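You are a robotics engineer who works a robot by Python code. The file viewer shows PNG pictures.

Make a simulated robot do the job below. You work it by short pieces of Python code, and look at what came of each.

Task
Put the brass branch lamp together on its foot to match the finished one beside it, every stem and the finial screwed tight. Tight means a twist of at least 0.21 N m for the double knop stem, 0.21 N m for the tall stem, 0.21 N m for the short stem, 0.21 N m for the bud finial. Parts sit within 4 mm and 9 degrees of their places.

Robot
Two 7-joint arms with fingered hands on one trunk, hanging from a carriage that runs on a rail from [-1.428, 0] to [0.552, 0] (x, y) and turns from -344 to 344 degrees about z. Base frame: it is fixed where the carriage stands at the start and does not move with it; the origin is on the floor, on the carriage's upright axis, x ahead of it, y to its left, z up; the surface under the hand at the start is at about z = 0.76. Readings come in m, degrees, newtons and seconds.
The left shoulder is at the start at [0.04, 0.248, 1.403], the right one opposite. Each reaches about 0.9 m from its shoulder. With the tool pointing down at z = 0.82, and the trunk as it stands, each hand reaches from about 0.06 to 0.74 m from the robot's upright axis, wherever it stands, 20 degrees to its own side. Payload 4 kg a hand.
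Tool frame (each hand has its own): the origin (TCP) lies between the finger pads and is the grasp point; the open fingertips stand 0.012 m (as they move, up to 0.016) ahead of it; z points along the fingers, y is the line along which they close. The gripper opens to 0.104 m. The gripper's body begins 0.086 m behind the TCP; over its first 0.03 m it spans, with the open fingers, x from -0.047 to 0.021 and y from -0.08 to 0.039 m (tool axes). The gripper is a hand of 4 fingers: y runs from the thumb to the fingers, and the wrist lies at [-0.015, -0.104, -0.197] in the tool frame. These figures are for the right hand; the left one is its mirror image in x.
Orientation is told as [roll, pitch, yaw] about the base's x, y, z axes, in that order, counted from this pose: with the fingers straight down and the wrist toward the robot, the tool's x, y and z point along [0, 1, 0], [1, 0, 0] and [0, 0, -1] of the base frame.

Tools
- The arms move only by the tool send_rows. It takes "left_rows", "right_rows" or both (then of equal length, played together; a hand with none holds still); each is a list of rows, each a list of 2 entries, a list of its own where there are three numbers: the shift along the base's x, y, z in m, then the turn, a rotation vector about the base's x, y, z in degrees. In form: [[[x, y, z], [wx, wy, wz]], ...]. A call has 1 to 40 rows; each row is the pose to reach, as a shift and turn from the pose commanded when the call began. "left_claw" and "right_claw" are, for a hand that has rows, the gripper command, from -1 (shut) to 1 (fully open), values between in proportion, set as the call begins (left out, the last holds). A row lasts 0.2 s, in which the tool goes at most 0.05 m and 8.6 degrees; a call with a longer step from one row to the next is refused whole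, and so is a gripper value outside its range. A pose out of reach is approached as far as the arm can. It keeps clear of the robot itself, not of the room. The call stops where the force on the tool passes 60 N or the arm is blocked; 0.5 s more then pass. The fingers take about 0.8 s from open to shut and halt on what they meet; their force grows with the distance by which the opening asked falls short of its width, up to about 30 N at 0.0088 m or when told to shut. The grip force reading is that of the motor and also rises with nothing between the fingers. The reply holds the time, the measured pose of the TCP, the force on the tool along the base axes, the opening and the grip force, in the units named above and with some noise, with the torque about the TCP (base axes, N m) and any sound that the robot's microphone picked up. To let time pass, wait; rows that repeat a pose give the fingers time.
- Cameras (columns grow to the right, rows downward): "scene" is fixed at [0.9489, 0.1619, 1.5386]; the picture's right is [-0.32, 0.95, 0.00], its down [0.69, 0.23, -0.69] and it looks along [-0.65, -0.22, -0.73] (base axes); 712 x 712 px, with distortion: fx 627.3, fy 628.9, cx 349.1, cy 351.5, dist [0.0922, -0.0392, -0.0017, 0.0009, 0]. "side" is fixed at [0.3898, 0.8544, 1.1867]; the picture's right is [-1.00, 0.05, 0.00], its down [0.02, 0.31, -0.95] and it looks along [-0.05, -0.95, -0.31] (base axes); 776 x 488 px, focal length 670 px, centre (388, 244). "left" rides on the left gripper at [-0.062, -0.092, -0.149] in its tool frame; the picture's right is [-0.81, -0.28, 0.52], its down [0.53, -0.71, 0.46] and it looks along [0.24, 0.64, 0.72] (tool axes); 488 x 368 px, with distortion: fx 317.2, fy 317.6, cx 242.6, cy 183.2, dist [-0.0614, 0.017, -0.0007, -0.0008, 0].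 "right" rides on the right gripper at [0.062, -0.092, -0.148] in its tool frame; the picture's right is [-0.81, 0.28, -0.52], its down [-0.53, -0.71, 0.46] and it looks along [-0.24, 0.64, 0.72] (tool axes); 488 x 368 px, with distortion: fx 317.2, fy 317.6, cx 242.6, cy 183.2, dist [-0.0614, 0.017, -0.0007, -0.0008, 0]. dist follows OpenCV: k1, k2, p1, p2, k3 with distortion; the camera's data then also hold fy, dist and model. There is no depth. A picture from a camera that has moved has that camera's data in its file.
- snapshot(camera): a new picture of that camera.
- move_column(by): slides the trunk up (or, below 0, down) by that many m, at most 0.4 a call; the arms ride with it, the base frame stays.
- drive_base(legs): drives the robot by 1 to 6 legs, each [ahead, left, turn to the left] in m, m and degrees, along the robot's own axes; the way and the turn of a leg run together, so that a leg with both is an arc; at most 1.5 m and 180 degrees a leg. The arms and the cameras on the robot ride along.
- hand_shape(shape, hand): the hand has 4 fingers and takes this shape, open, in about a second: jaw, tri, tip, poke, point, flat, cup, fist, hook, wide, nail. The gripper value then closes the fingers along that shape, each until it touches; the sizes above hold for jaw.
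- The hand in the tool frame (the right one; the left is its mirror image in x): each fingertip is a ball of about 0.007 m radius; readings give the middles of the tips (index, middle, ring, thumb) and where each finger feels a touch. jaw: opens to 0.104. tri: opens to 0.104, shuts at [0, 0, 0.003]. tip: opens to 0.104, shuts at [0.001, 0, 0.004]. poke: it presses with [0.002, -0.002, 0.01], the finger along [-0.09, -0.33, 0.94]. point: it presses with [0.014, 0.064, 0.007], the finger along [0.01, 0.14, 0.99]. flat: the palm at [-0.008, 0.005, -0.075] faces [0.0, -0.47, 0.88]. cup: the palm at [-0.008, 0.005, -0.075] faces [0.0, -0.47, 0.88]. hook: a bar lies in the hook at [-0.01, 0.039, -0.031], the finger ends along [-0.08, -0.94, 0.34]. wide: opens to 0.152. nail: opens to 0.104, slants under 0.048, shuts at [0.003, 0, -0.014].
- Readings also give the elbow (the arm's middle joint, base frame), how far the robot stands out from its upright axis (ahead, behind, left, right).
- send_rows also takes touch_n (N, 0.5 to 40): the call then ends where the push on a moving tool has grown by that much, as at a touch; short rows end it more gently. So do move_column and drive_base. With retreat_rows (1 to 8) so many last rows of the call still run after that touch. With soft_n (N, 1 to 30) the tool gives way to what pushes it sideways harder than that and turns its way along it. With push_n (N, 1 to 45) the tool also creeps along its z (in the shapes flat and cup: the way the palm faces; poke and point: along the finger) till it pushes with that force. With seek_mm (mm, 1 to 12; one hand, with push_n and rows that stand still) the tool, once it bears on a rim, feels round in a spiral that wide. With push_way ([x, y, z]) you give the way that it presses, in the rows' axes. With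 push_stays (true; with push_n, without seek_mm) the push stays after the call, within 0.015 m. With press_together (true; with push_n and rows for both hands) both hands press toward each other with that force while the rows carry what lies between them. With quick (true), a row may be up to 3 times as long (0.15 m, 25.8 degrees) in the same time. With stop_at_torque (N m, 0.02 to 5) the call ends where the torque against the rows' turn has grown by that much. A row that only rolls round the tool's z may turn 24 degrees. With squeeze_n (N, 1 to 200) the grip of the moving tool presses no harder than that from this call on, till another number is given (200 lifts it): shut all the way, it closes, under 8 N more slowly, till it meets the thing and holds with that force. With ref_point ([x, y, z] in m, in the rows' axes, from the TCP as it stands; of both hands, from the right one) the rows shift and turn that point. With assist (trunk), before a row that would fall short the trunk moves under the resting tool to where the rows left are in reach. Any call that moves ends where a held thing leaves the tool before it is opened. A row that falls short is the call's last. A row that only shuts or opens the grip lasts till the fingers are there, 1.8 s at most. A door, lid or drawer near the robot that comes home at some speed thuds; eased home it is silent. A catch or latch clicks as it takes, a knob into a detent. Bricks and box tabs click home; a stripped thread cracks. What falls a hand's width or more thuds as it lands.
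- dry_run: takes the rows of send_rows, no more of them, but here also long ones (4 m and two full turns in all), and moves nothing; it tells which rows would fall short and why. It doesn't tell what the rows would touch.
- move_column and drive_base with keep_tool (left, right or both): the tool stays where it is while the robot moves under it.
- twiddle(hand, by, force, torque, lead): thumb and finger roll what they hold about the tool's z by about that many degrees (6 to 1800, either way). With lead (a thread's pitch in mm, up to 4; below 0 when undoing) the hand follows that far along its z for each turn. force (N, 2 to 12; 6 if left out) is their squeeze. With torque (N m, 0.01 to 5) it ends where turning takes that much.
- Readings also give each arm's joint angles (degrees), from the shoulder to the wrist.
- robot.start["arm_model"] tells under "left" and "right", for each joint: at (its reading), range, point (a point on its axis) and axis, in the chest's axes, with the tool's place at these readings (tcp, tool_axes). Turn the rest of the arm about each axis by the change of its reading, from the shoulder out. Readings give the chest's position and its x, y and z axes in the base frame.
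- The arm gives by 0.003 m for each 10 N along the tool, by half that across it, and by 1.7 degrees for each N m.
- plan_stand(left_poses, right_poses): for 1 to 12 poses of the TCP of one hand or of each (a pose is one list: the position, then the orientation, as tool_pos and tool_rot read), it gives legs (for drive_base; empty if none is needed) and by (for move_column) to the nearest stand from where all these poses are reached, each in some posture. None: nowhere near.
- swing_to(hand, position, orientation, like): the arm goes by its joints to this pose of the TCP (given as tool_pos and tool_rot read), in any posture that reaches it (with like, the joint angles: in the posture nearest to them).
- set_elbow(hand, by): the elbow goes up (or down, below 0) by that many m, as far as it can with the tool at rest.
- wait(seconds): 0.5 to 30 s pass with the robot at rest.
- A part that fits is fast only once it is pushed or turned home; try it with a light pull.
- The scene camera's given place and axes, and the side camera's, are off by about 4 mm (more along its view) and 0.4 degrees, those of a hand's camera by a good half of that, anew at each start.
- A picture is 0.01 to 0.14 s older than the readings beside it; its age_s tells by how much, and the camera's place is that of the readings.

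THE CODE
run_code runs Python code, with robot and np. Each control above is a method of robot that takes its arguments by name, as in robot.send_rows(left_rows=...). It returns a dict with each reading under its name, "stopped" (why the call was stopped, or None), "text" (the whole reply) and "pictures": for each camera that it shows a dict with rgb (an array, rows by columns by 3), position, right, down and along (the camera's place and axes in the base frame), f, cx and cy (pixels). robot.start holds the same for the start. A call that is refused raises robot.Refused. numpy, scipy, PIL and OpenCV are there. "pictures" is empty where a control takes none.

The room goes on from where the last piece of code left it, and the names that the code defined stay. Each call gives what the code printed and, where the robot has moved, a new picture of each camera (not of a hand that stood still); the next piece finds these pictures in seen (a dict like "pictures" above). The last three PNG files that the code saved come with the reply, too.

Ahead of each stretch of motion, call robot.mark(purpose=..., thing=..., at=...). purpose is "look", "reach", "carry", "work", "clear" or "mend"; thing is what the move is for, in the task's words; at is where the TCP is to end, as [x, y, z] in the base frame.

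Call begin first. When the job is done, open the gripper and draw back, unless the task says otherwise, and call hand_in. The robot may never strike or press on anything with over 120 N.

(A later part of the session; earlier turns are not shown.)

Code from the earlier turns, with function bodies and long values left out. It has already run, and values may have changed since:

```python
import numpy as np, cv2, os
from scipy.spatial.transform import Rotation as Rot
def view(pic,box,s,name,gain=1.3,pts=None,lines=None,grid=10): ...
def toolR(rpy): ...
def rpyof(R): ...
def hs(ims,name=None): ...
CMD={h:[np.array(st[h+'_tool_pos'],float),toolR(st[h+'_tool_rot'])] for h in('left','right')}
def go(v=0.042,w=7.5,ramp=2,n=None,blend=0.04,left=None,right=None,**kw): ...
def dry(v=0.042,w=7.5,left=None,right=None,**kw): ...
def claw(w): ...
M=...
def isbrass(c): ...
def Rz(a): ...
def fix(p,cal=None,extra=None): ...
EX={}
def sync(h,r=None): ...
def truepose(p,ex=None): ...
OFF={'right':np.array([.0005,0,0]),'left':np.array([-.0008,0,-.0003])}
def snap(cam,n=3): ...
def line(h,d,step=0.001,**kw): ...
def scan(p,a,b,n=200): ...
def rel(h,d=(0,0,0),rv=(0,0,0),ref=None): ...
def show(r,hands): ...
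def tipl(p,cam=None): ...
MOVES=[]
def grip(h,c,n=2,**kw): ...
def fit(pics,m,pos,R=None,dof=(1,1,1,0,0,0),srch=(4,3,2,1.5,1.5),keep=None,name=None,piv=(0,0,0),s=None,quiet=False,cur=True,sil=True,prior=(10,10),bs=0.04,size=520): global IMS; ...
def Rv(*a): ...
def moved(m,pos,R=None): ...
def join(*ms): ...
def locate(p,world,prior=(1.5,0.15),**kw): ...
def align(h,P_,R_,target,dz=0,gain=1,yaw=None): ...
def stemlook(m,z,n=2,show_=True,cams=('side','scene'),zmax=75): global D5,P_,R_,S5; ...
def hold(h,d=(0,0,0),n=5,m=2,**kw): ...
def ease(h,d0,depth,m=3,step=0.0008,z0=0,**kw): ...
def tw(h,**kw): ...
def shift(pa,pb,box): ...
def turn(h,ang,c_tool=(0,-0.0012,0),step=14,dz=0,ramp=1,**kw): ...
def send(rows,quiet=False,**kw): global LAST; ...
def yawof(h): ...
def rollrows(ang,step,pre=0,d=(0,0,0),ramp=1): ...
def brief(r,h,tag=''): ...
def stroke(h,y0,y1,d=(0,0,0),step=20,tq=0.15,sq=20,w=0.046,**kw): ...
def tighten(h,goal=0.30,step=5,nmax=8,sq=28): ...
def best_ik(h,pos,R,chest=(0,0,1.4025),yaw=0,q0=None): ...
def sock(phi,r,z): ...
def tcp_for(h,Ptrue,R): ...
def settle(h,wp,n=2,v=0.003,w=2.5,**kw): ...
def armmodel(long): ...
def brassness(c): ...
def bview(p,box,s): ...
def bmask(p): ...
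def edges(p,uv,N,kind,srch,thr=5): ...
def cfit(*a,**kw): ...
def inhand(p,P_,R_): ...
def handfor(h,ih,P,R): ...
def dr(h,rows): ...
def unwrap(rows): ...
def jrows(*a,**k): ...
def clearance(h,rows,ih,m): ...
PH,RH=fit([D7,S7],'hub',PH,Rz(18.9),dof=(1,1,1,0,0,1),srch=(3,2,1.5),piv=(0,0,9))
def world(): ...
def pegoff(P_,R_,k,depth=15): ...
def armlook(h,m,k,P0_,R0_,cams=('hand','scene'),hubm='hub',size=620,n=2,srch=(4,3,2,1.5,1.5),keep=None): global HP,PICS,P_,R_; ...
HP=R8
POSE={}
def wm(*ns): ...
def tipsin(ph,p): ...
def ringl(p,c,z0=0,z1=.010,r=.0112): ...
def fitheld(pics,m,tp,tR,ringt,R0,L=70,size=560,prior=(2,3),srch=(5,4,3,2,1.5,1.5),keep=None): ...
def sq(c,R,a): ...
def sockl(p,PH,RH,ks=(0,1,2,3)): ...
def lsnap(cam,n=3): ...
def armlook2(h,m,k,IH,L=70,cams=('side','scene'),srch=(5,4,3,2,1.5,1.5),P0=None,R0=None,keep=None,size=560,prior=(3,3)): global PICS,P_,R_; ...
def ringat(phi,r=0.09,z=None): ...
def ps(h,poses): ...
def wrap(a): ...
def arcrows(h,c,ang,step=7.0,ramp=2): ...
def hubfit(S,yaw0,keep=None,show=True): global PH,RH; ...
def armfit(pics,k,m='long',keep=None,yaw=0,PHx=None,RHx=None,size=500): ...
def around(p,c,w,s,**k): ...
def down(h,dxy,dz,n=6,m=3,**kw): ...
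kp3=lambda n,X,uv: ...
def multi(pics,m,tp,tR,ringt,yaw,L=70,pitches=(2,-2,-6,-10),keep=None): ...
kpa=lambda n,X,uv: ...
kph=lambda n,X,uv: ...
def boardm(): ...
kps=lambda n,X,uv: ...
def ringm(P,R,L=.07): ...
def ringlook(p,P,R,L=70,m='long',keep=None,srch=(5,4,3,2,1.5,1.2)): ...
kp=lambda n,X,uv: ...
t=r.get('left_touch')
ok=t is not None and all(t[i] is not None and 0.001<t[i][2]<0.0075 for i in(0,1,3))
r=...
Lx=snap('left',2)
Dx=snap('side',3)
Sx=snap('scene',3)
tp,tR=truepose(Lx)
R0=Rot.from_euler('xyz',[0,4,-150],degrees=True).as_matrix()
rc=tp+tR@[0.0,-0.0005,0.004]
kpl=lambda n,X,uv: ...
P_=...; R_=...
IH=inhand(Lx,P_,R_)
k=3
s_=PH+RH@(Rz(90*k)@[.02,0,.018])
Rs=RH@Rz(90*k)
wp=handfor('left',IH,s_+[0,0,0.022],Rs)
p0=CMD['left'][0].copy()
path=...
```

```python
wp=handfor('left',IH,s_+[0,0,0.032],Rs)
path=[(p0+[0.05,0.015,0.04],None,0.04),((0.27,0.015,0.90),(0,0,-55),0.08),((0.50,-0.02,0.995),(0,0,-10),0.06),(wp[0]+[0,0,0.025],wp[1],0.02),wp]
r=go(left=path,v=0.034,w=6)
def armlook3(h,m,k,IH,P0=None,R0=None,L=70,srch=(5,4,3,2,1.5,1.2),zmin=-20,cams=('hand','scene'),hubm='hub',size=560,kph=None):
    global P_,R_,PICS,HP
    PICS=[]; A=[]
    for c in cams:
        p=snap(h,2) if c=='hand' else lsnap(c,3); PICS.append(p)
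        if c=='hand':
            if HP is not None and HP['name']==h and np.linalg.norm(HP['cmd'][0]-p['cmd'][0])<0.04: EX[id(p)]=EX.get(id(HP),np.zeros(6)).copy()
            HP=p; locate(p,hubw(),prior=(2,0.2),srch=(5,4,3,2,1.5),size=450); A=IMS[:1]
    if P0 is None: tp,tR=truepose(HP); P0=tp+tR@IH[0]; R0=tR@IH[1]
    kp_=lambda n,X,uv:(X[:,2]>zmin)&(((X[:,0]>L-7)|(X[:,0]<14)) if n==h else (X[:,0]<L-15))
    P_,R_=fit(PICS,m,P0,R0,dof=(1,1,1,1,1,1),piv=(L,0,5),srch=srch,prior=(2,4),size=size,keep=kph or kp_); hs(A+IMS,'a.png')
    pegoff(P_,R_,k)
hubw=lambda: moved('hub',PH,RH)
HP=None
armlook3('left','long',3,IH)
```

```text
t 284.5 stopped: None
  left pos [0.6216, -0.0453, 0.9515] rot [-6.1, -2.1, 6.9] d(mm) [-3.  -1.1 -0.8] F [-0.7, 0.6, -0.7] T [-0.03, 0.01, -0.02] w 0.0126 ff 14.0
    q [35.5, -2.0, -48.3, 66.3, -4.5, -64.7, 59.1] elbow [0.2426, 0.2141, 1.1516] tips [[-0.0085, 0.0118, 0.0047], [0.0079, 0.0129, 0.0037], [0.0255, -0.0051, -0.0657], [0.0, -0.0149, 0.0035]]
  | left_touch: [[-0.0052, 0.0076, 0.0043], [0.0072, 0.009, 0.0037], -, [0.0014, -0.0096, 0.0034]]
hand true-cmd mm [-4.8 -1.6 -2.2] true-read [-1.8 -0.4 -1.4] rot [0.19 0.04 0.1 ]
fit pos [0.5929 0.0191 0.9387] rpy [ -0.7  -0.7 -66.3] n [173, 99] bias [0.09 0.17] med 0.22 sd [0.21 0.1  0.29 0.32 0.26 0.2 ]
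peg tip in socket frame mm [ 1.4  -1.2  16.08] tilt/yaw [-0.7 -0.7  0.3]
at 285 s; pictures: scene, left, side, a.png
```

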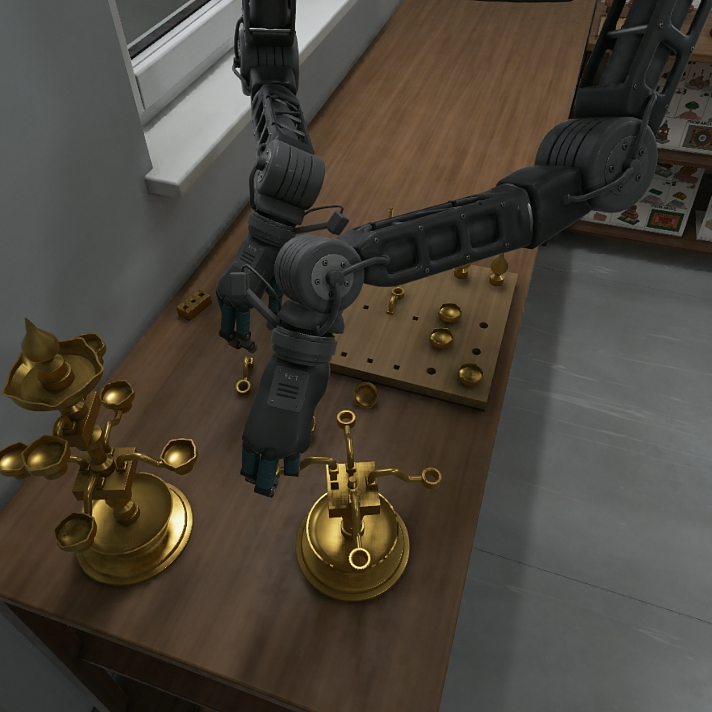

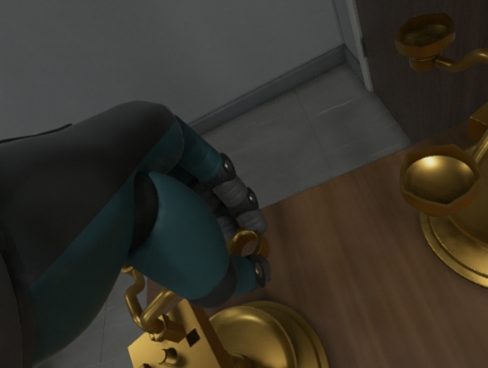

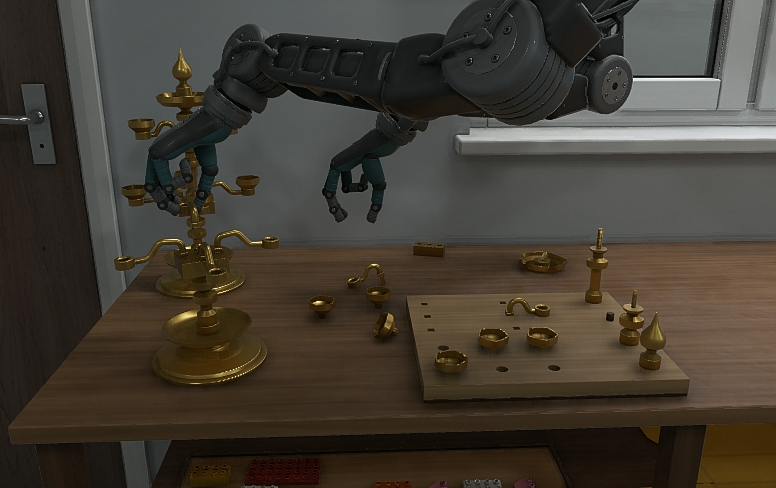

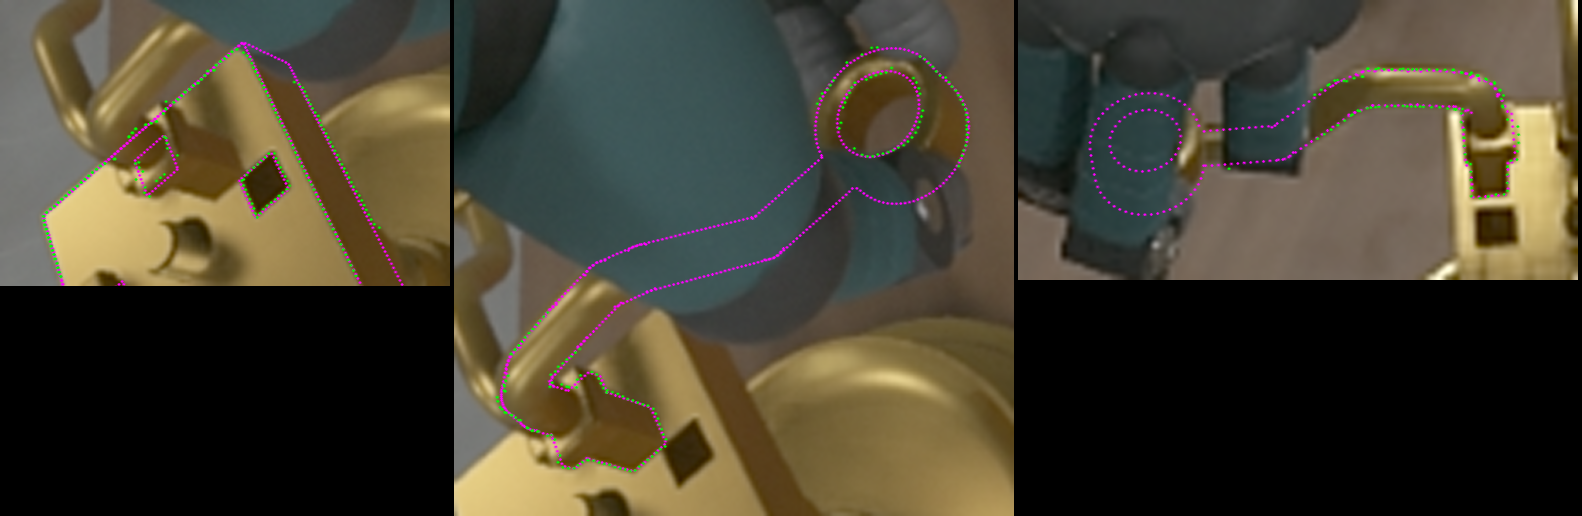

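```python
IH=inhand(HP,P_,R_); tip=P_+R_@[0,0,-.015]
d=Rs@[-1.1,0.9,0]
r=down('left',d[:2],14.2,n=5,m=2)
armlook3('left','long',3,IH,srch=(4,3,2,1.5,1.2))
```

```text
t 285.8 stopped: None
  left pos [0.6204, -0.0437, 0.9363] rot [-6.1, -2.1, 6.9] d(mm) [-4.6 -0.9 -1.8] F [0.8, -0.1, -0.1] T [0.01, -0.02, 0.02] w 0.0129 ff 13.6
    q [37.0, -0.7, -52.1, 64.2, -2.5, -62.7, 62.2] elbow [0.2494, 0.2209, 1.1573] tips [[-0.0085, 0.0118, 0.0047], [0.0079, 0.0129, 0.0037], [0.0253, -0.0042, -0.066], [-0.0013, -0.0146, 0.0023]]
  | left_touch: [[-0.0066, 0.0087, 0.0033], [0.0067, 0.0092, 0.004], -, [0.0003, -0.0107, 0.0034]]
hand true-cmd mm [-5.3 -1.7 -3.1] true-read [-0.7 -0.7 -1.2] rot [0.39 0.14 0.12]
fit pos [0.5912 0.0192 0.9243] rpy [ -0.4  -0.5 -64.7] n [161, 97] bias [0.25 0.03] med 0.22 sd [0.22 0.11 0.29 0.33 0.27 0.21]
peg tip in socket frame mm [ 0.57 -2.58  1.68] tilt/yaw [-0.4 -0.5  2. ]
at 286 s; pictures: scene, left, side, a.png
```

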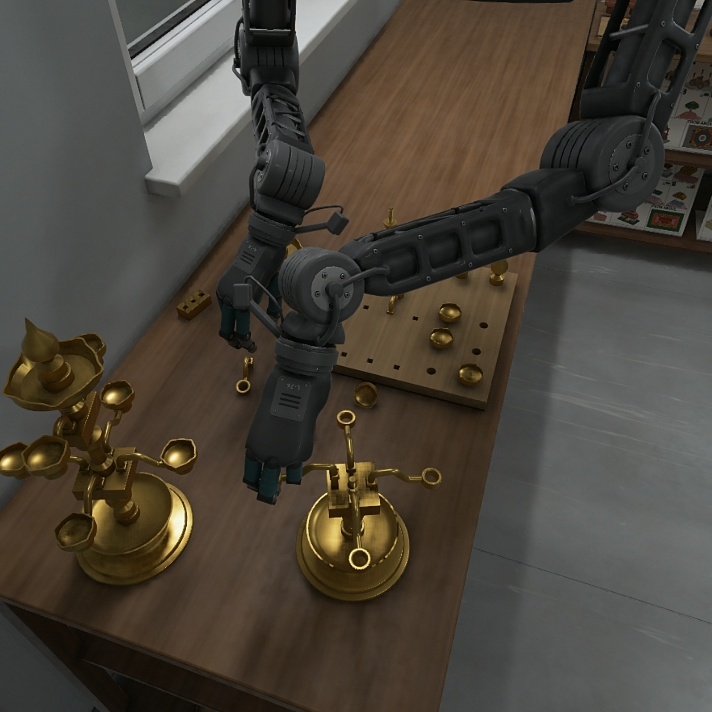

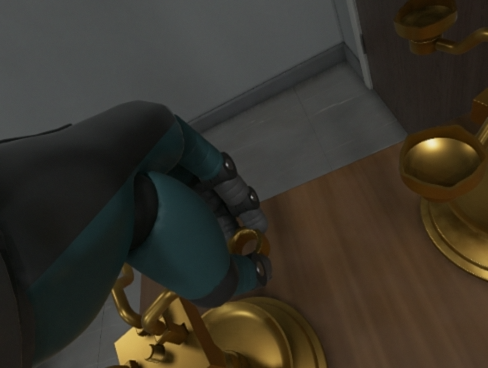

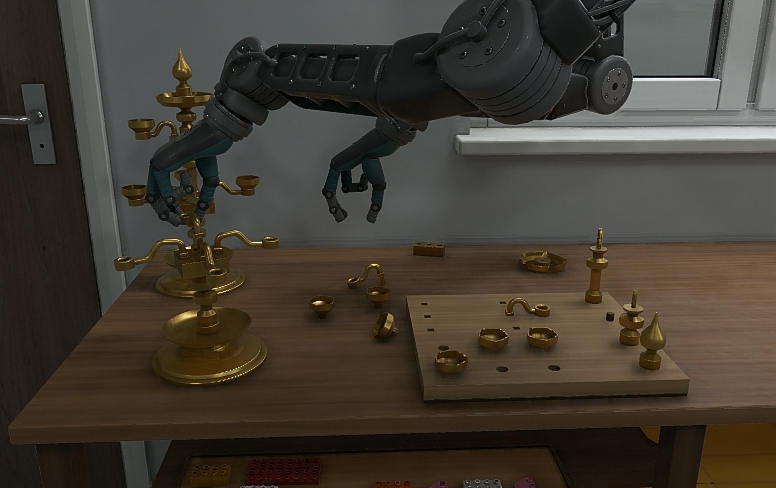

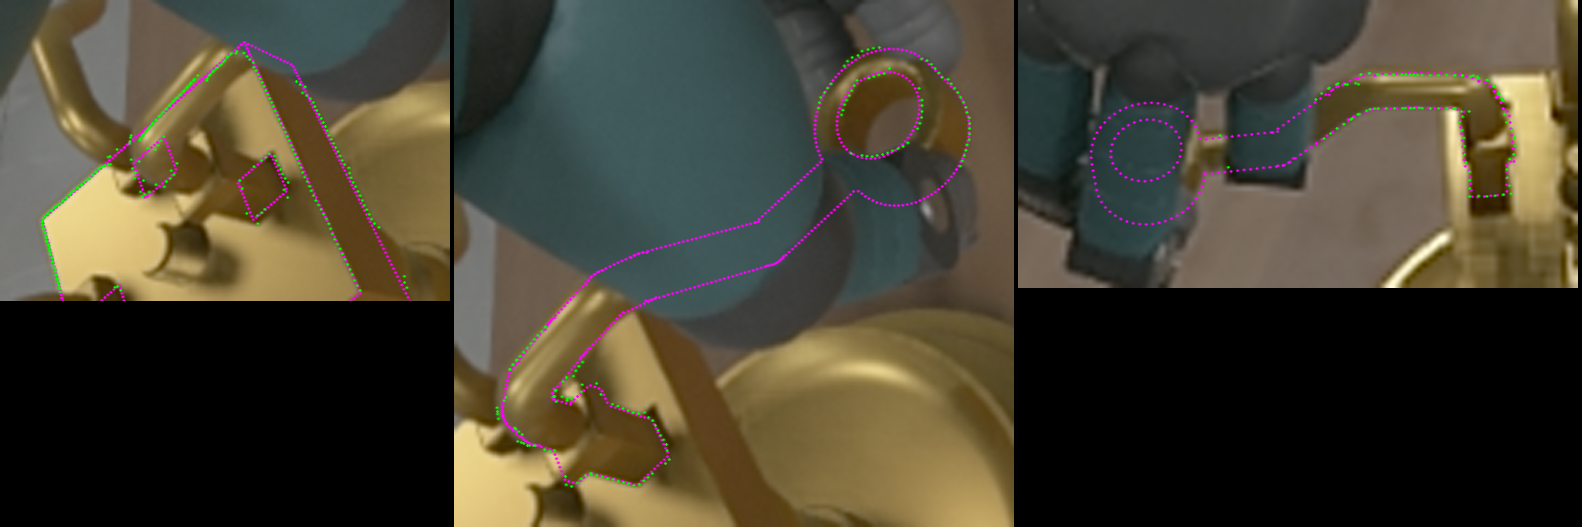

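```python
IH=inhand(HP,P_,R_); rc=P_+R_@[.07,0,.005]; offs=truepose(HP)[0]-CMD['left'][0]
wp=rel('left',d=Rs@[-0.5,0.1,-0.6],rv=(0,0,-2.0),ref=rc-offs)
r=settle('left',wp,n=1,w=1.5)
armlook3('left','long',3,IH,srch=(4,3,2,1.5,1.2))
```

```text
t 291.3 stopped: None
  left pos [0.6198, -0.0415, 0.935] rot [-6.1, -2.4, 5.2] d(mm) [-5.1  0.7 -2.5] F [0.6, -0.7, -0.9] T [-0.02, -0.01, 0.01] w 0.0117 ff 14.5
    q [36.8, -0.1, -52.2, 64.6, -1.5, -61.7, 60.5] elbow [0.252, 0.2233, 1.1533] tips [[-0.0085, 0.0118, 0.0047], [0.0079, 0.0129, 0.0037], [0.0253, -0.0042, -0.066], [-0.0002, -0.0148, 0.0034]]
  | left_touch: [[-0.0067, 0.007, 0.0041], [0.0065, 0.0087, 0.0045], -, [0.0014, -0.0098, 0.0021]]
hand true-cmd mm [-6.  -1.  -5.3] true-read [-0.9 -1.7 -2.8] rot [ 0.55  0.24 -0.26]
fit pos [0.5942 0.0223 0.9186] rpy [  2.8  -2.2 -67.5] n [173, 96] bias [0.29 0.1 ] med 0.28 sd [0.25 0.11 0.3  0.32 0.27 0.23]
peg tip in socket frame mm [-0.62  2.26 -4.06] tilt/yaw [ 2.8 -2.2 -0.9]
at 292 s; pictures: scene, side, a.png
```

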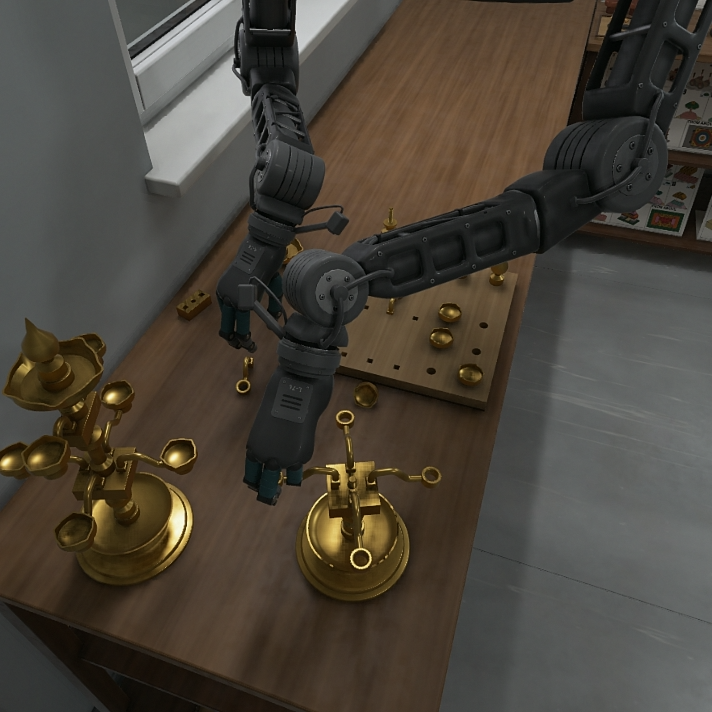

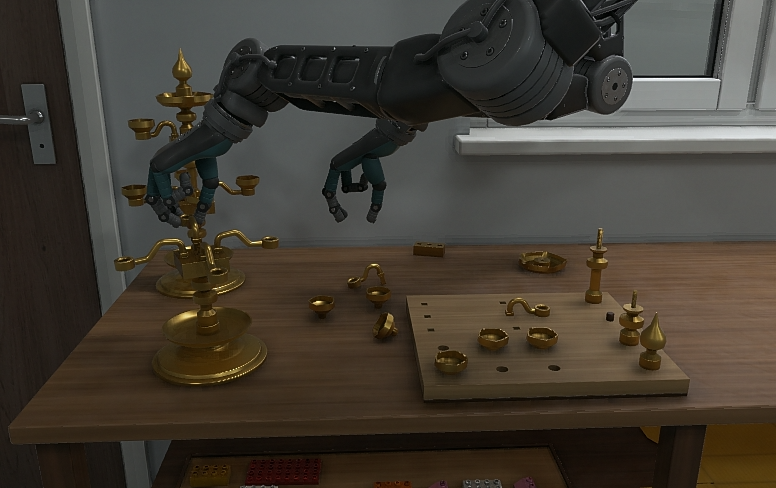

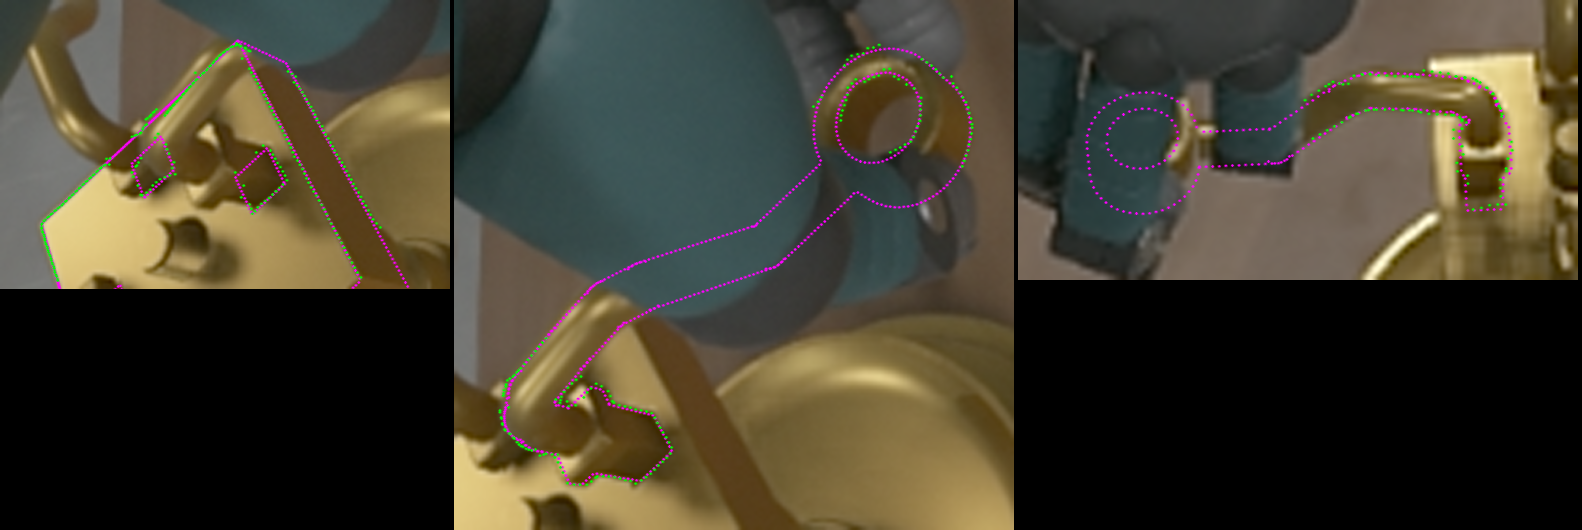

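```python
Sx=snap('scene',3); A0=hubfit(Sx,24.5,keep=lambda n,X,uv:(X[:,2]>17)&(np.abs(X[:,:2]).max(1)>26))
k=3; s_=PH+RH@(Rz(90*k)@[.02,0,.018]); Rs=RH@Rz(90*k)
armlook3('left','long',3,IH,P0=s_+[0,0,0.0125],R0=Rs,srch=(4,3,2,1.5,1.2),zmin=-9)
hs([view(HP,(140,300,220,368),9,None,grid=0,gain=1.7),view(PICS[1],(315,455,365,505),12,None,grid=0,lines=sockl(PICS[1],PH,RH))],'b.png')
```

```text
fit pos [0.5852 0.0389 0.8896] rpy [ 0.   0.  24.3] n [164] bias [-0.05] med 0.17 sd [0.11 0.11 0.24]
hand true-cmd mm [-5.7 -0.9 -5.4] true-read [-0.6 -1.7 -2.8] rot [0.61 0.27 0.15]
fit pos [0.5939 0.0214 0.9186] rpy [  2.1  -1.9 -66.2] n [139, 92] bias [0.22 0.2 ] med 0.26 sd [0.22 0.12 0.31 0.38 0.36 0.21]
peg tip in socket frame mm [ 0.07  1.19 -4.02] tilt/yaw [ 2.1 -1.9 -0.5]
at 292 s; pictures: a.png, b.png
```

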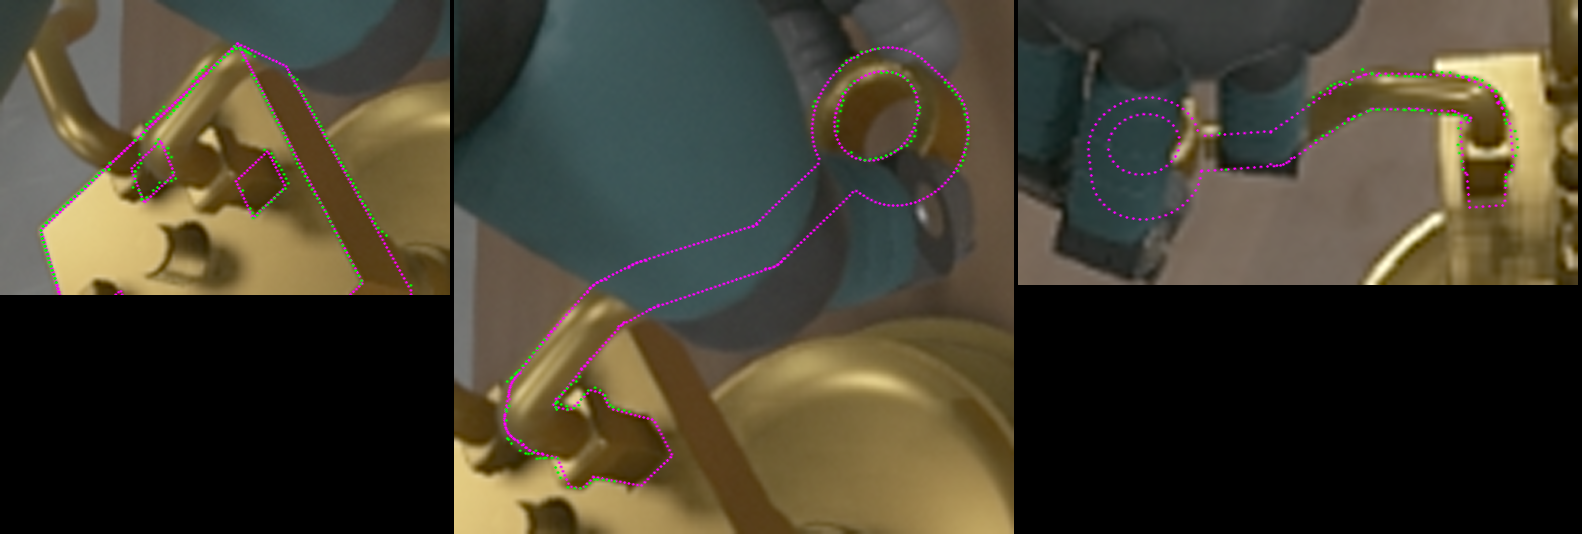

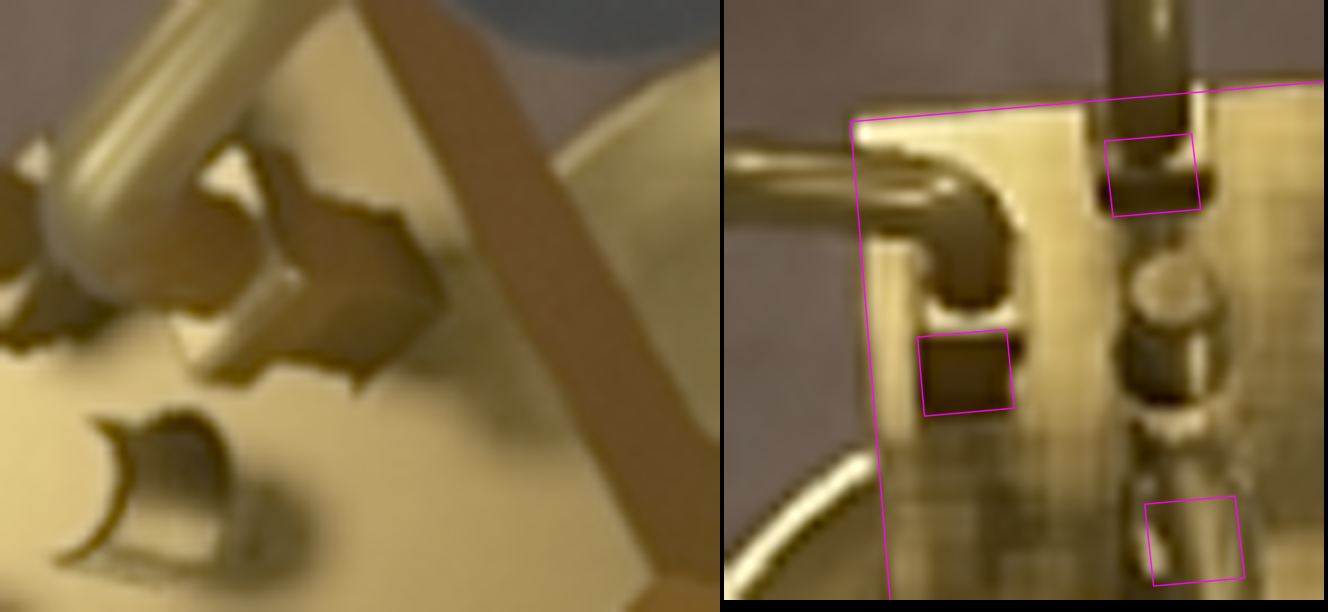

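```python
d=Rs@[0,-0.6,0]
r=ease('left',d[:2],12.5,m=1,step=0.0025,touch_n=4)
Sx=snap('scene',3); A0=hubfit(Sx,24.3,keep=lambda n,X,uv:(X[:,2]>17)&(np.abs(X[:,:2]).max(1)>26))
k=3; s_=PH+RH@(Rz(90*k)@[.02,0,.018]); Rs=RH@Rz(90*k)
armlook3('left','long',3,IH,P0=s_+[0,0,0.0005],R0=Rs,srch=(4,3,2,1.5,1.2),zmin=0.2)
hs([view(HP,(130,300,210,368),9,None,grid=0,gain=1.7),view(PICS[1],(315,455,365,505),12,None,grid=0,lines=sockl(PICS[1],PH,RH))],'b.png')
```

```text
t 293.8 stopped: None
  left pos [0.6209, -0.0418, 0.9237] rot [-6.2, -2.2, 5.2] d(mm) [-3.4  0.7 -1.3] F [0.6, -1.2, -1.4] T [-0.05, -0.03, -0.04] w 0.0117 ff 13.5
    q [36.6, -0.6, -52.3, 62.4, -2.1, -59.8, 61.0] elbow [0.2475, 0.2215, 1.1552] tips [[-0.0085, 0.0118, 0.0047], [0.0079, 0.0129, 0.0037], [0.0253, -0.0042, -0.066], [-0.0002, -0.0148, 0.0034]]
  | left_touch: [[-0.0067, 0.0082, 0.0039], [0.007, 0.0092, 0.0041], -, [0.0011, -0.0092, 0.0034]]
fit pos [0.585  0.0396 0.8896] rpy [ 0.   0.  23.3] n [172] bias [-0.02] med 0.14 sd [0.11 0.11 0.24]
hand true-cmd mm [-3.9  0.2 -5.6] true-read [-0.4 -0.4 -4.2] rot [0.72 0.25 0.39]
fit pos [0.5943 0.0225 0.9084] rpy [  2.7  -0.3 -67.9] n [97, 80] bias [0.14 0.11] med 0.26 sd [0.34 0.18 0.48 0.67 0.67 0.34]
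peg tip in socket frame mm [ -0.51   2.44 -14.2 ] tilt/yaw [ 2.7 -0.3 -1.2]
at 295 s; pictures: scene, left, side, a.png, b.png
```

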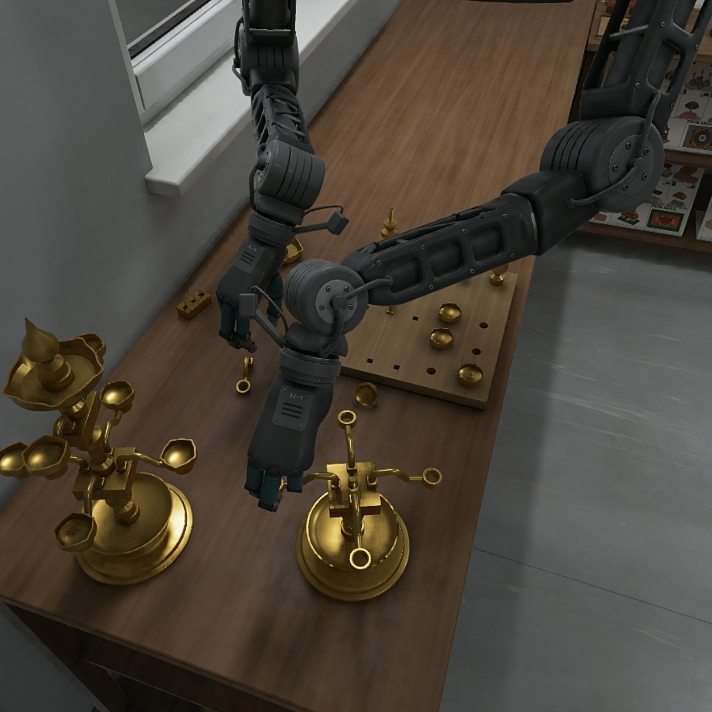

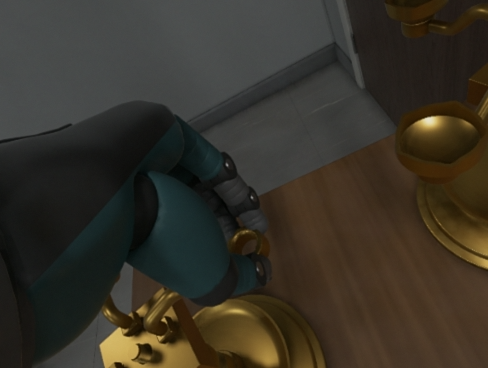

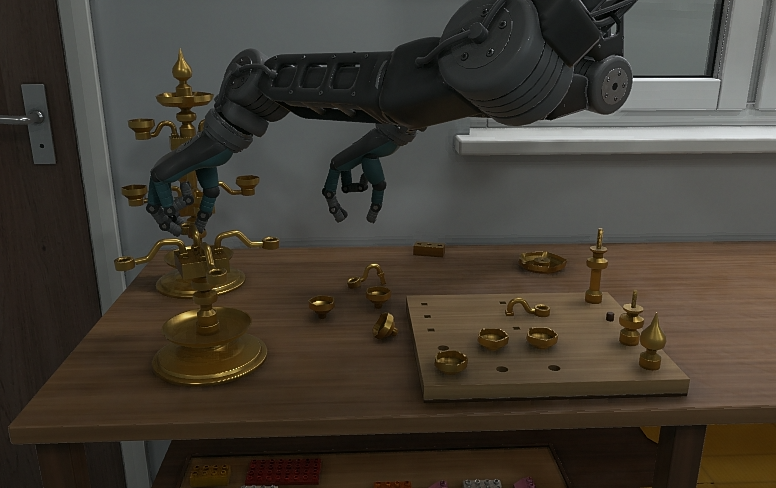

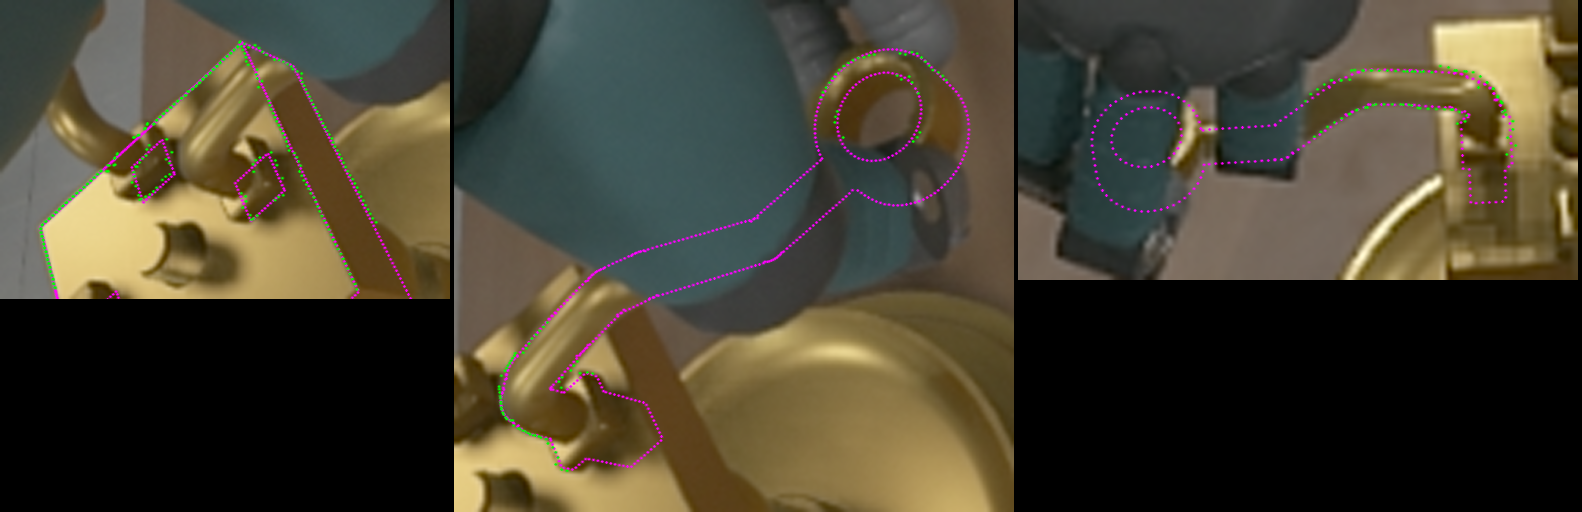

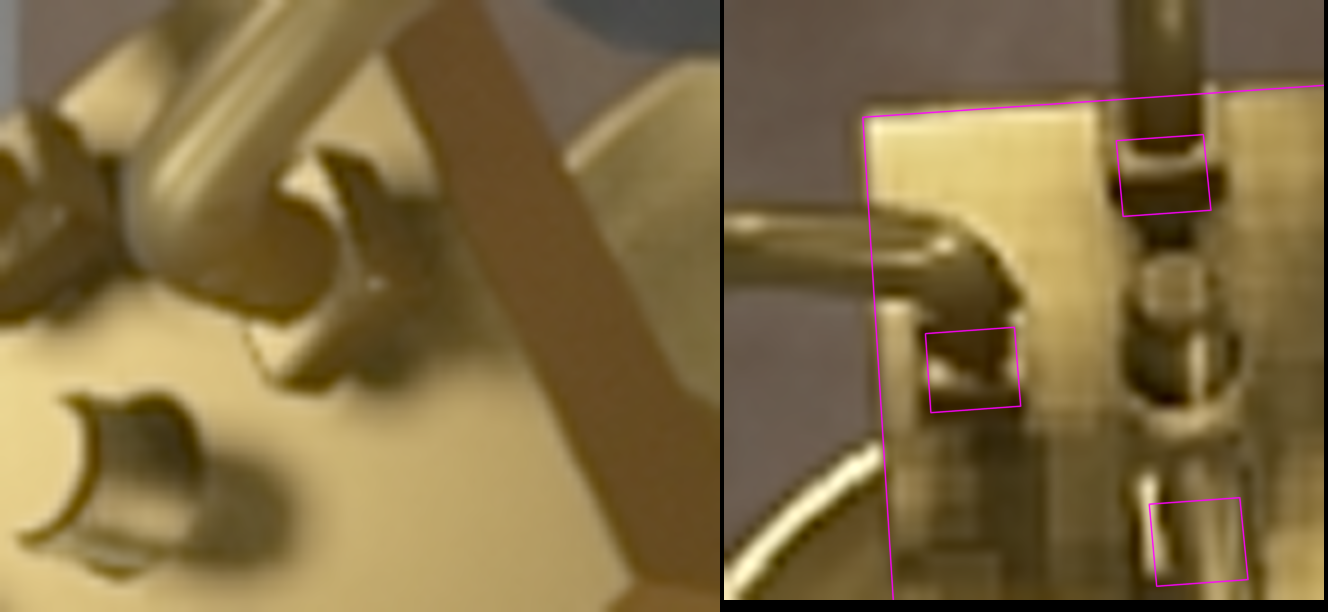

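```python
rc=P_+R_@[.07,0,.005]; offs=truepose(HP)[0]-CMD['left'][0]
wp=rel('left',d=Rs@[0,0.3,-1.3],rv=Rs@[-1,-1,0],ref=rc-offs)
r=settle('left',wp,n=0,w=1.5)
robot.mark(purpose='clear',thing='long arm in the square hub',at=list(map(float,CMD['left'][0]+[0,0,0.03])))
r=grip('left',claw(0.034),2)
for n in('dk','tall','short','fin','cup','bowl','bar'):
    print(n,[(round(float(q[:,2].min()*1000),1),round(float(np.hypot(*q[q[:,2]<q[:,2].min()+1e-5][:,:2].T).max()*1000),1),round(float(q[:,2].max()*1000),1),round(float(np.hypot(*q[q[:,2]>q[:,2].max()-1e-5][:,:2].T).max()*1000),1)) for q in M[n]['prims']])
for mv in MOVES:
    rr=mv[3]; h=list(mv[1])[0]
    if 70<rr['clock']<150: print(rr['clock'],h,len(mv[1][h]),{k:(round(v,2) if isinstance(v,float) else v) for k,v in mv[2].items()},rr[h+'_tool_pos'],rr[h+'_tool_rot'][2],rr[h+'_force'],rr[h+'_torque'][2],rr[h+'_width'],rr[h+'_finger_force'],(rr['stopped'] or '')[:30])
```

```text
t 299.6 stopped: None
  left pos [0.6207, -0.0431, 0.9214] rot [-7.4, -1.5, 5.2] d(mm) [-4.  -0.9 -2.3] F [-0.4, 0.2, -1.3] T [0.01, 0.01, 0.02] w 0.0117 ff 14.0
    q [36.4, -0.5, -51.8, 62.2, -0.9, -59.0, 60.6] elbow [0.2475, 0.2215, 1.1552] tips [[-0.0088, 0.0127, 0.0046], [0.0085, 0.0144, 0.0041], [0.0253, -0.0042, -0.066], [-0.0008, -0.0141, 0.0022]]
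  | left_touch: [[-0.0053, 0.0078, 0.0043], [0.0069, 0.0099, 0.0032], -, [0.0007, -0.009, 0.0032]]
t 301.1 stopped: None
  left pos [0.6208, -0.043, 0.9216] rot [-7.3, -1.6, 5.3] d(mm) [-3.9 -0.8 -2.1] F [-0.3, 1.4, 0.4] T [-0.05, 0.02, 0.0] w 0.0343 ff 0.0
    q [36.4, -0.5, -51.7, 62.3, -0.9, -59.0, 60.6] elbow [0.2475, 0.2215, 1.1552] tips [[-0.0091, 0.024, 0.0036], [0.0084, 0.0234, 0.0042], [0.0247, -0.0076, -0.0555], [0.0, -0.0259, 0.0029]]
  | left_mean force: [-0.03, 0.02, -0.05]
  | right_mean force: [0.08, 0.0, -0.03]
dk [(0.0, 12.0, 13.0, 12.0), (13.0, 12.0, 19.0, 7.0), (19.0, 7.0, 29.5, 7.0), (29.5, 7.0, 33.5, 15.0), (33.5, 15.0, 40.5, 15.0), (40.5, 15.0, 45.5, 7.0), (45.5, 7.0, 49.5, 7.0), (49.5, 7.0, 53.5, 15.0), (53.5, 15.0, 60.5, 15.0), (60.5, 15.0, 65.5, 7.0), (65.5, 7.0, 67.0, 7.0), (67.0, 7.0, 73.0, 12.7), (73.0, 12.7, 74.0, 12.7), (74.0, 12.7, 74.0, 12.7), (74.0, 4.0, 104.0, 4.0)]
tall [(0.0, 12.0, 13.0, 12.0), (13.0, 12.0, 19.0, 7.0), (19.0, 7.0, 54.5, 7.0), (54.5, 7.0, 58.5, 15.0), (58.5, 15.0, 65.5, 15.0), (65.5, 15.0, 70.5, 7.0), (70.5, 7.0, 78.0, 7.0), (78.0, 7.0, 83.0, 12.7), (83.0, 12.7, 84.0, 12.7), (84.0, 12.7, 84.0, 12.7), (84.0, 3.0, 114.5, 3.0)]
short [(0.0, 12.0, 13.0, 12.0), (13.0, 12.0, 19.0, 7.0), (19.0, 7.0, 23.5, 7.0), (23.5, 7.0, 27.5, 15.0), (27.5, 15.0, 34.5, 15.0), (34.5, 15.0, 39.5, 7.0), (39.5, 7.0, 43.0, 7.0), (43.0, 7.0, 48.5, 12.7), (48.5, 12.7, 49.5, 12.7), (49.5, 12.7, 49.5, 12.7), (49.5, 2.5, 73.5, 2.5)]
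fin [(0.0, 12.0, 12.0, 12.0), (12.0, 12.0, 18.0, 6.0), (18.0, 6.0, 23.0, 6.0), (23.0, 6.0, 27.0, 11.5), (27.0, 11.5, 35.0, 14.5), (35.0, 14.5, 43.0, 13.0), (43.0, 13.0, 55.0, 5.0), (55.0, 5.0, 71.5, 0.3)]
cup [(-9.0, 6.0, 0.0, 6.0), (0.0, 9.0, 7.5, 19.3), (7.5, 19.3, 15.5, 19.0)]
bowl [(0.0, 30.0, 5.0, 38.0), (5.0, 38.0, 13.0, 39.0)]
bar [(0.0, 31.8, 18.0, 31.8)]
70.5 left 5 {'left_claw': -0.23} [0.5829, 0.0385, 0.9449] -4.9 [0.1, 0.2, 0.4] 0.02 0.039 0.0 
74.2 left 11 {'left_claw': -0.04} [0.5843, 0.0406, 0.8795] 49.9 [0.5, -0.3, -0.6] -0.01 0.0494 0.0 
75.4 left 4 {'left_claw': -1, 'squeeze_n': 20} [0.586, 0.0403, 0.8798] 49.9 [0.1, -0.6, 0.2] 0.0 0.0227 14.4 
79.6 left 19 {'push_n': 4, 'stop_at_torque': 0.2} [0.5867, 0.039, 0.8779] -89.6 [-0.9, 1.4, 3.4] 0.03 0.0205 20.0 
82.3 left 10 {'left_claw': -0.12} [0.5854, 0.0414, 0.8763] 60.3 [0.1, 0.5, -0.9] 0.01 0.0464 0.1 
86.3 left 11 {'stop_at_torque': 0.15, 'squeeze_n': 20, 'left_claw': -1} [0.5864, 0.0397, 0.8764] -89.9 [3.4, -0.5, 0.4] 0.01 0.0208 20.4 
90.4 left 10 {'left_claw': -0.12} [0.5848, 0.0406, 0.8761] 60.3 [-0.5, 0.0, 0.0] 0.02 0.0463 0.0 
94.3 left 11 {'stop_at_torque': 0.15, 'squeeze_n': 20, 'left_claw': -1} [0.5864, 0.0408, 0.8759] -89.8 [4.5, -2.1, 0.2] 0.04 0.0209 20.4 
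98.5 left 10 {'left_claw': -0.12} [0.5864, 0.0417, 0.876] 60.3 [-0.1, 0.1, 0.3] 0.04 0.0459 0.1 
102.3 left 11 {'stop_at_torque': 0.15, 'squeeze_n': 20, 'left_claw': -1} [0.5856, 0.0398, 0.8748] -89.9 [0.3, -1.7, -1.1] -0.02 0.0183 15.9 
106.0 left 10 {'left_claw': -0.12} [0.5869, 0.0402, 0.8756] 60.5 [0.0, -0.3, -0.4] 0.01 0.0464 0.1 
110.2 left 11 {'stop_at_torque': 0.15, 'squeeze_n': 20, 'left_claw': -1} [0.5855, 0.0405, 0.8753] -89.5 [-0.6, -0.5, -0.3] 0.04 0.0199 19.8 
113.9 left 10 {'left_claw': -0.12} [0.5849, 0.0409, 0.8743] 60.4 [1.2, -0.3, 0.3] 0.0 0.0451 0.1 
117.8 left 11 {'stop_at_torque': 0.15, 'squeeze_n': 20, 'left_claw': -1} [0.585, 0.0396, 0.8746] -89.7 [2.1, -0.2, -0.1] 0.05 0.0203 20.5 
121.5 left 10 {'left_claw': -0.12} [0.585, 0.0409, 0.8737] 60.1 [0.2, -0.6, 0.3] -0.01 0.0465 0.1 
125.3 left 11 {'stop_at_torque': 0.15, 'squeeze_n': 20, 'left_claw': -1} [0.5864, 0.0407, 0.8738] -89.7 [4.6, -1.1, -0.1] 0.03 0.02 19.8 
129.4 left 10 {'left_claw': -0.12} [0.587, 0.0405, 0.8728] 60.3 [-0.6, 0.1, 0.2] -0.02 0.0466 0.0 
133.8 left 14 {'stop_at_torque': 0.15, 'squeeze_n': 20, 'left_claw': -1} [0.5869, 0.041, 0.8724] -89.9 [2.3, -2.5, 0.9] 0.04 0.0209 20.4 
137.7 left 10 {'left_claw': -0.12} [0.587, 0.0402, 0.8723] 60.0 [0.5, -0.6, 0.3] 0.02 0.0469 0.1 
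141.6 left 14 {'stop_at_torque': 0.15, 'squeeze_n': 20, 'left_claw': -1} [0.587, 0.0411, 0.8714] -54.6 [2.7, -2.2, 0.3] 0.08 0.0197 19.5 stopped in row 12 (left hand):
142.5 left 2 {'squeeze_n': 28, 'left_claw': -1} [0.5872, 0.0413, 0.8713] -59.4 [1.4, -2.0, 0.2] 0.25 0.0183 28.8 
143.1 left 2 {'squeeze_n': 28, 'left_claw': -1} [0.5854, 0.0401, 0.8717] -62.0 [-0.1, -2.6, 0.0] 0.22 0.0182 27.9 
143.9 left 2 {'squeeze_n': 28, 'left_claw': -1} [0.5857, 0.0403, 0.8718] -65.1 [0.0, -2.6, 0.1] 0.29 0.0174 28.7 
144.6 left 2 {'squeeze_n': 28, 'left_claw': -1} [0.5858, 0.0401, 0.8716] -68.1 [-2.2, -0.8, 1.8] 0.37 0.0174 27.8 
146.1 left 1 {'left_claw': -0.04} [0.588, 0.0429, 0.8707] -68.6 [0.3, -0.2, 0.0] 0.01 0.0504 0.0 
149.6 left 15 {'right_claw': 0.5, 'left_claw': -0.42} [0.1472, 0.1003, 0.8964] -90.1 [-0.2, 0.4, -0.1] 0.0 0.0291 0.0
at 301 s; pictures: scene, left, side
```

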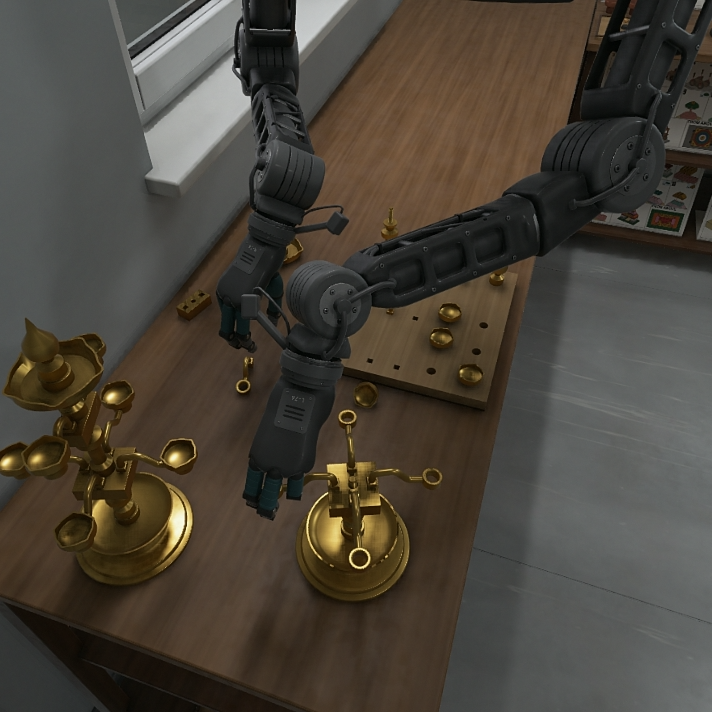

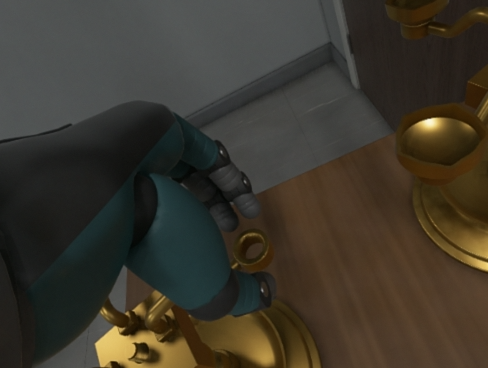

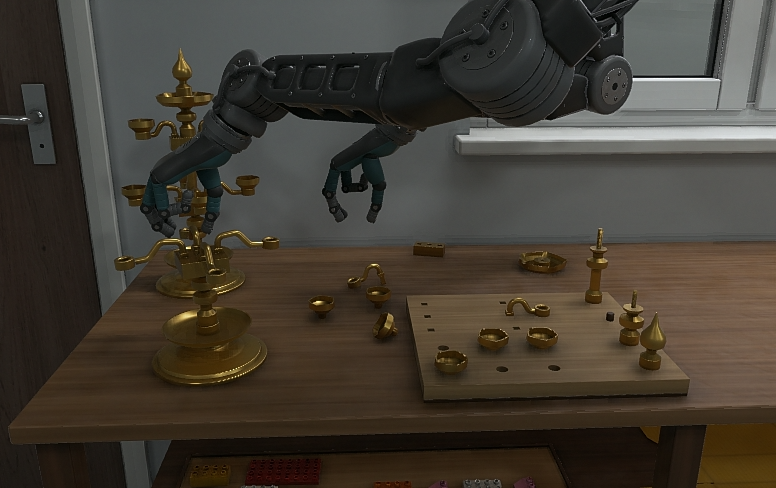

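```python
OFF['left']=np.array([-0.002,0.0002,-0.0018])
Rg=toolR((0,0,-35)); gT=POSE['tall'][0]+[0,0,0.062]
tgt=gT-Rg@[0,-0.0012,0.0030]-OFF['left']
p0=CMD['left'][0].copy()
path=[(p0+[0,0,0.055],None,0.03),((0.40,0.03,0.975),(0,0,-20),0.1),((0.17,0.0,0.95),(0,0,-30),0.08),(tgt+[0,0,0.085],Rg,0.025),(tgt,Rg)]
dry(left=path)
robot.mark(purpose='reach',thing='tall stem',at=list(map(float,tgt)))
r=go(left=path,left_claw=claw(0.048))
Lx=snap('left',2); Dx=snap('side',3); Sx=snap('scene',3)
A0=hubfit(Sx,23.5,keep=lambda n,X,uv:(X[:,2]>17)&(np.abs(X[:,:2]).max(1)>26))
Dl=lsnap('side',2); A1=[]
for k in (0,1,2,3): armfit([Sx,Dl] if k!=3 else [Sx],k,keep=lambda n,X,uv:(X[:,0]>15)|(n=='scene'),size=380); A1+=IMS[:1]
hs(A0+A1,'b.png')
locate(Lx,wm('tall'),size=500); tp,tR=truepose(Lx); print('knop in tool',np.round(tR.T@(gT-tp)*1000,1))
hs(IMS+[around(Sx,gT,35,7,lines=tipsin(Lx,Sx)),around(Dx,gT,35,7,lines=tipsin(Lx,Dx))],'a.png')
```

```text
20 rows: every row is in reach
t 305.5 stopped: None
  left pos [0.0286, -0.0757, 0.8476] rot [0.3, 0.0, -35.0] d(mm) [-4.2  0.2 -3.7] F [0.2, -0.9, 0.4] T [0.0, -0.01, 0.01] w 0.047 ff 0.1
    q [-9.6, 22.4, -94.3, 107.9, -45.1, -69.5, 67.0] elbow [-0.0138, 0.3413, 1.0984] tips [[-0.0095, 0.0313, 0.0036], [0.008, 0.0308, 0.0043], [0.0246, -0.0063, -0.0546], [-0.0007, -0.0314, 0.0031]]
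fit pos [0.5849 0.0397 0.8896] rpy [ 0.  0. 23.] n [161] bias [0.06] med 0.16 sd [0.12 0.1  0.24]
0 origin [0.7 0.1 0.2] rpy [ 1.2  3.  -1.4] ring [0.6695 0.0735 0.9142]
1 origin [ 0.6 -0.1 -0.3] rpy [ 0.2  2.7 -0.5] ring [0.55   0.1238 0.9141]
2 origin [ 0.2  0.2 -0.3] rpy [-1.3  2.   0. ] ring [0.5017 0.004  0.9149]
3 origin [0.9 0.1 0. ] rpy [-0.6  2.   0.5] ring [ 0.6212 -0.044   0.9152]
hand true-cmd mm [-1.9  1.7 -2.4] true-read [2.3 1.5 1.3] rot [ 0.12 -0.06 -0.  ]
knop in tool [-1.3 -0.4  2.3]
at 306 s; pictures: scene, left, side, b.png, a.png
```

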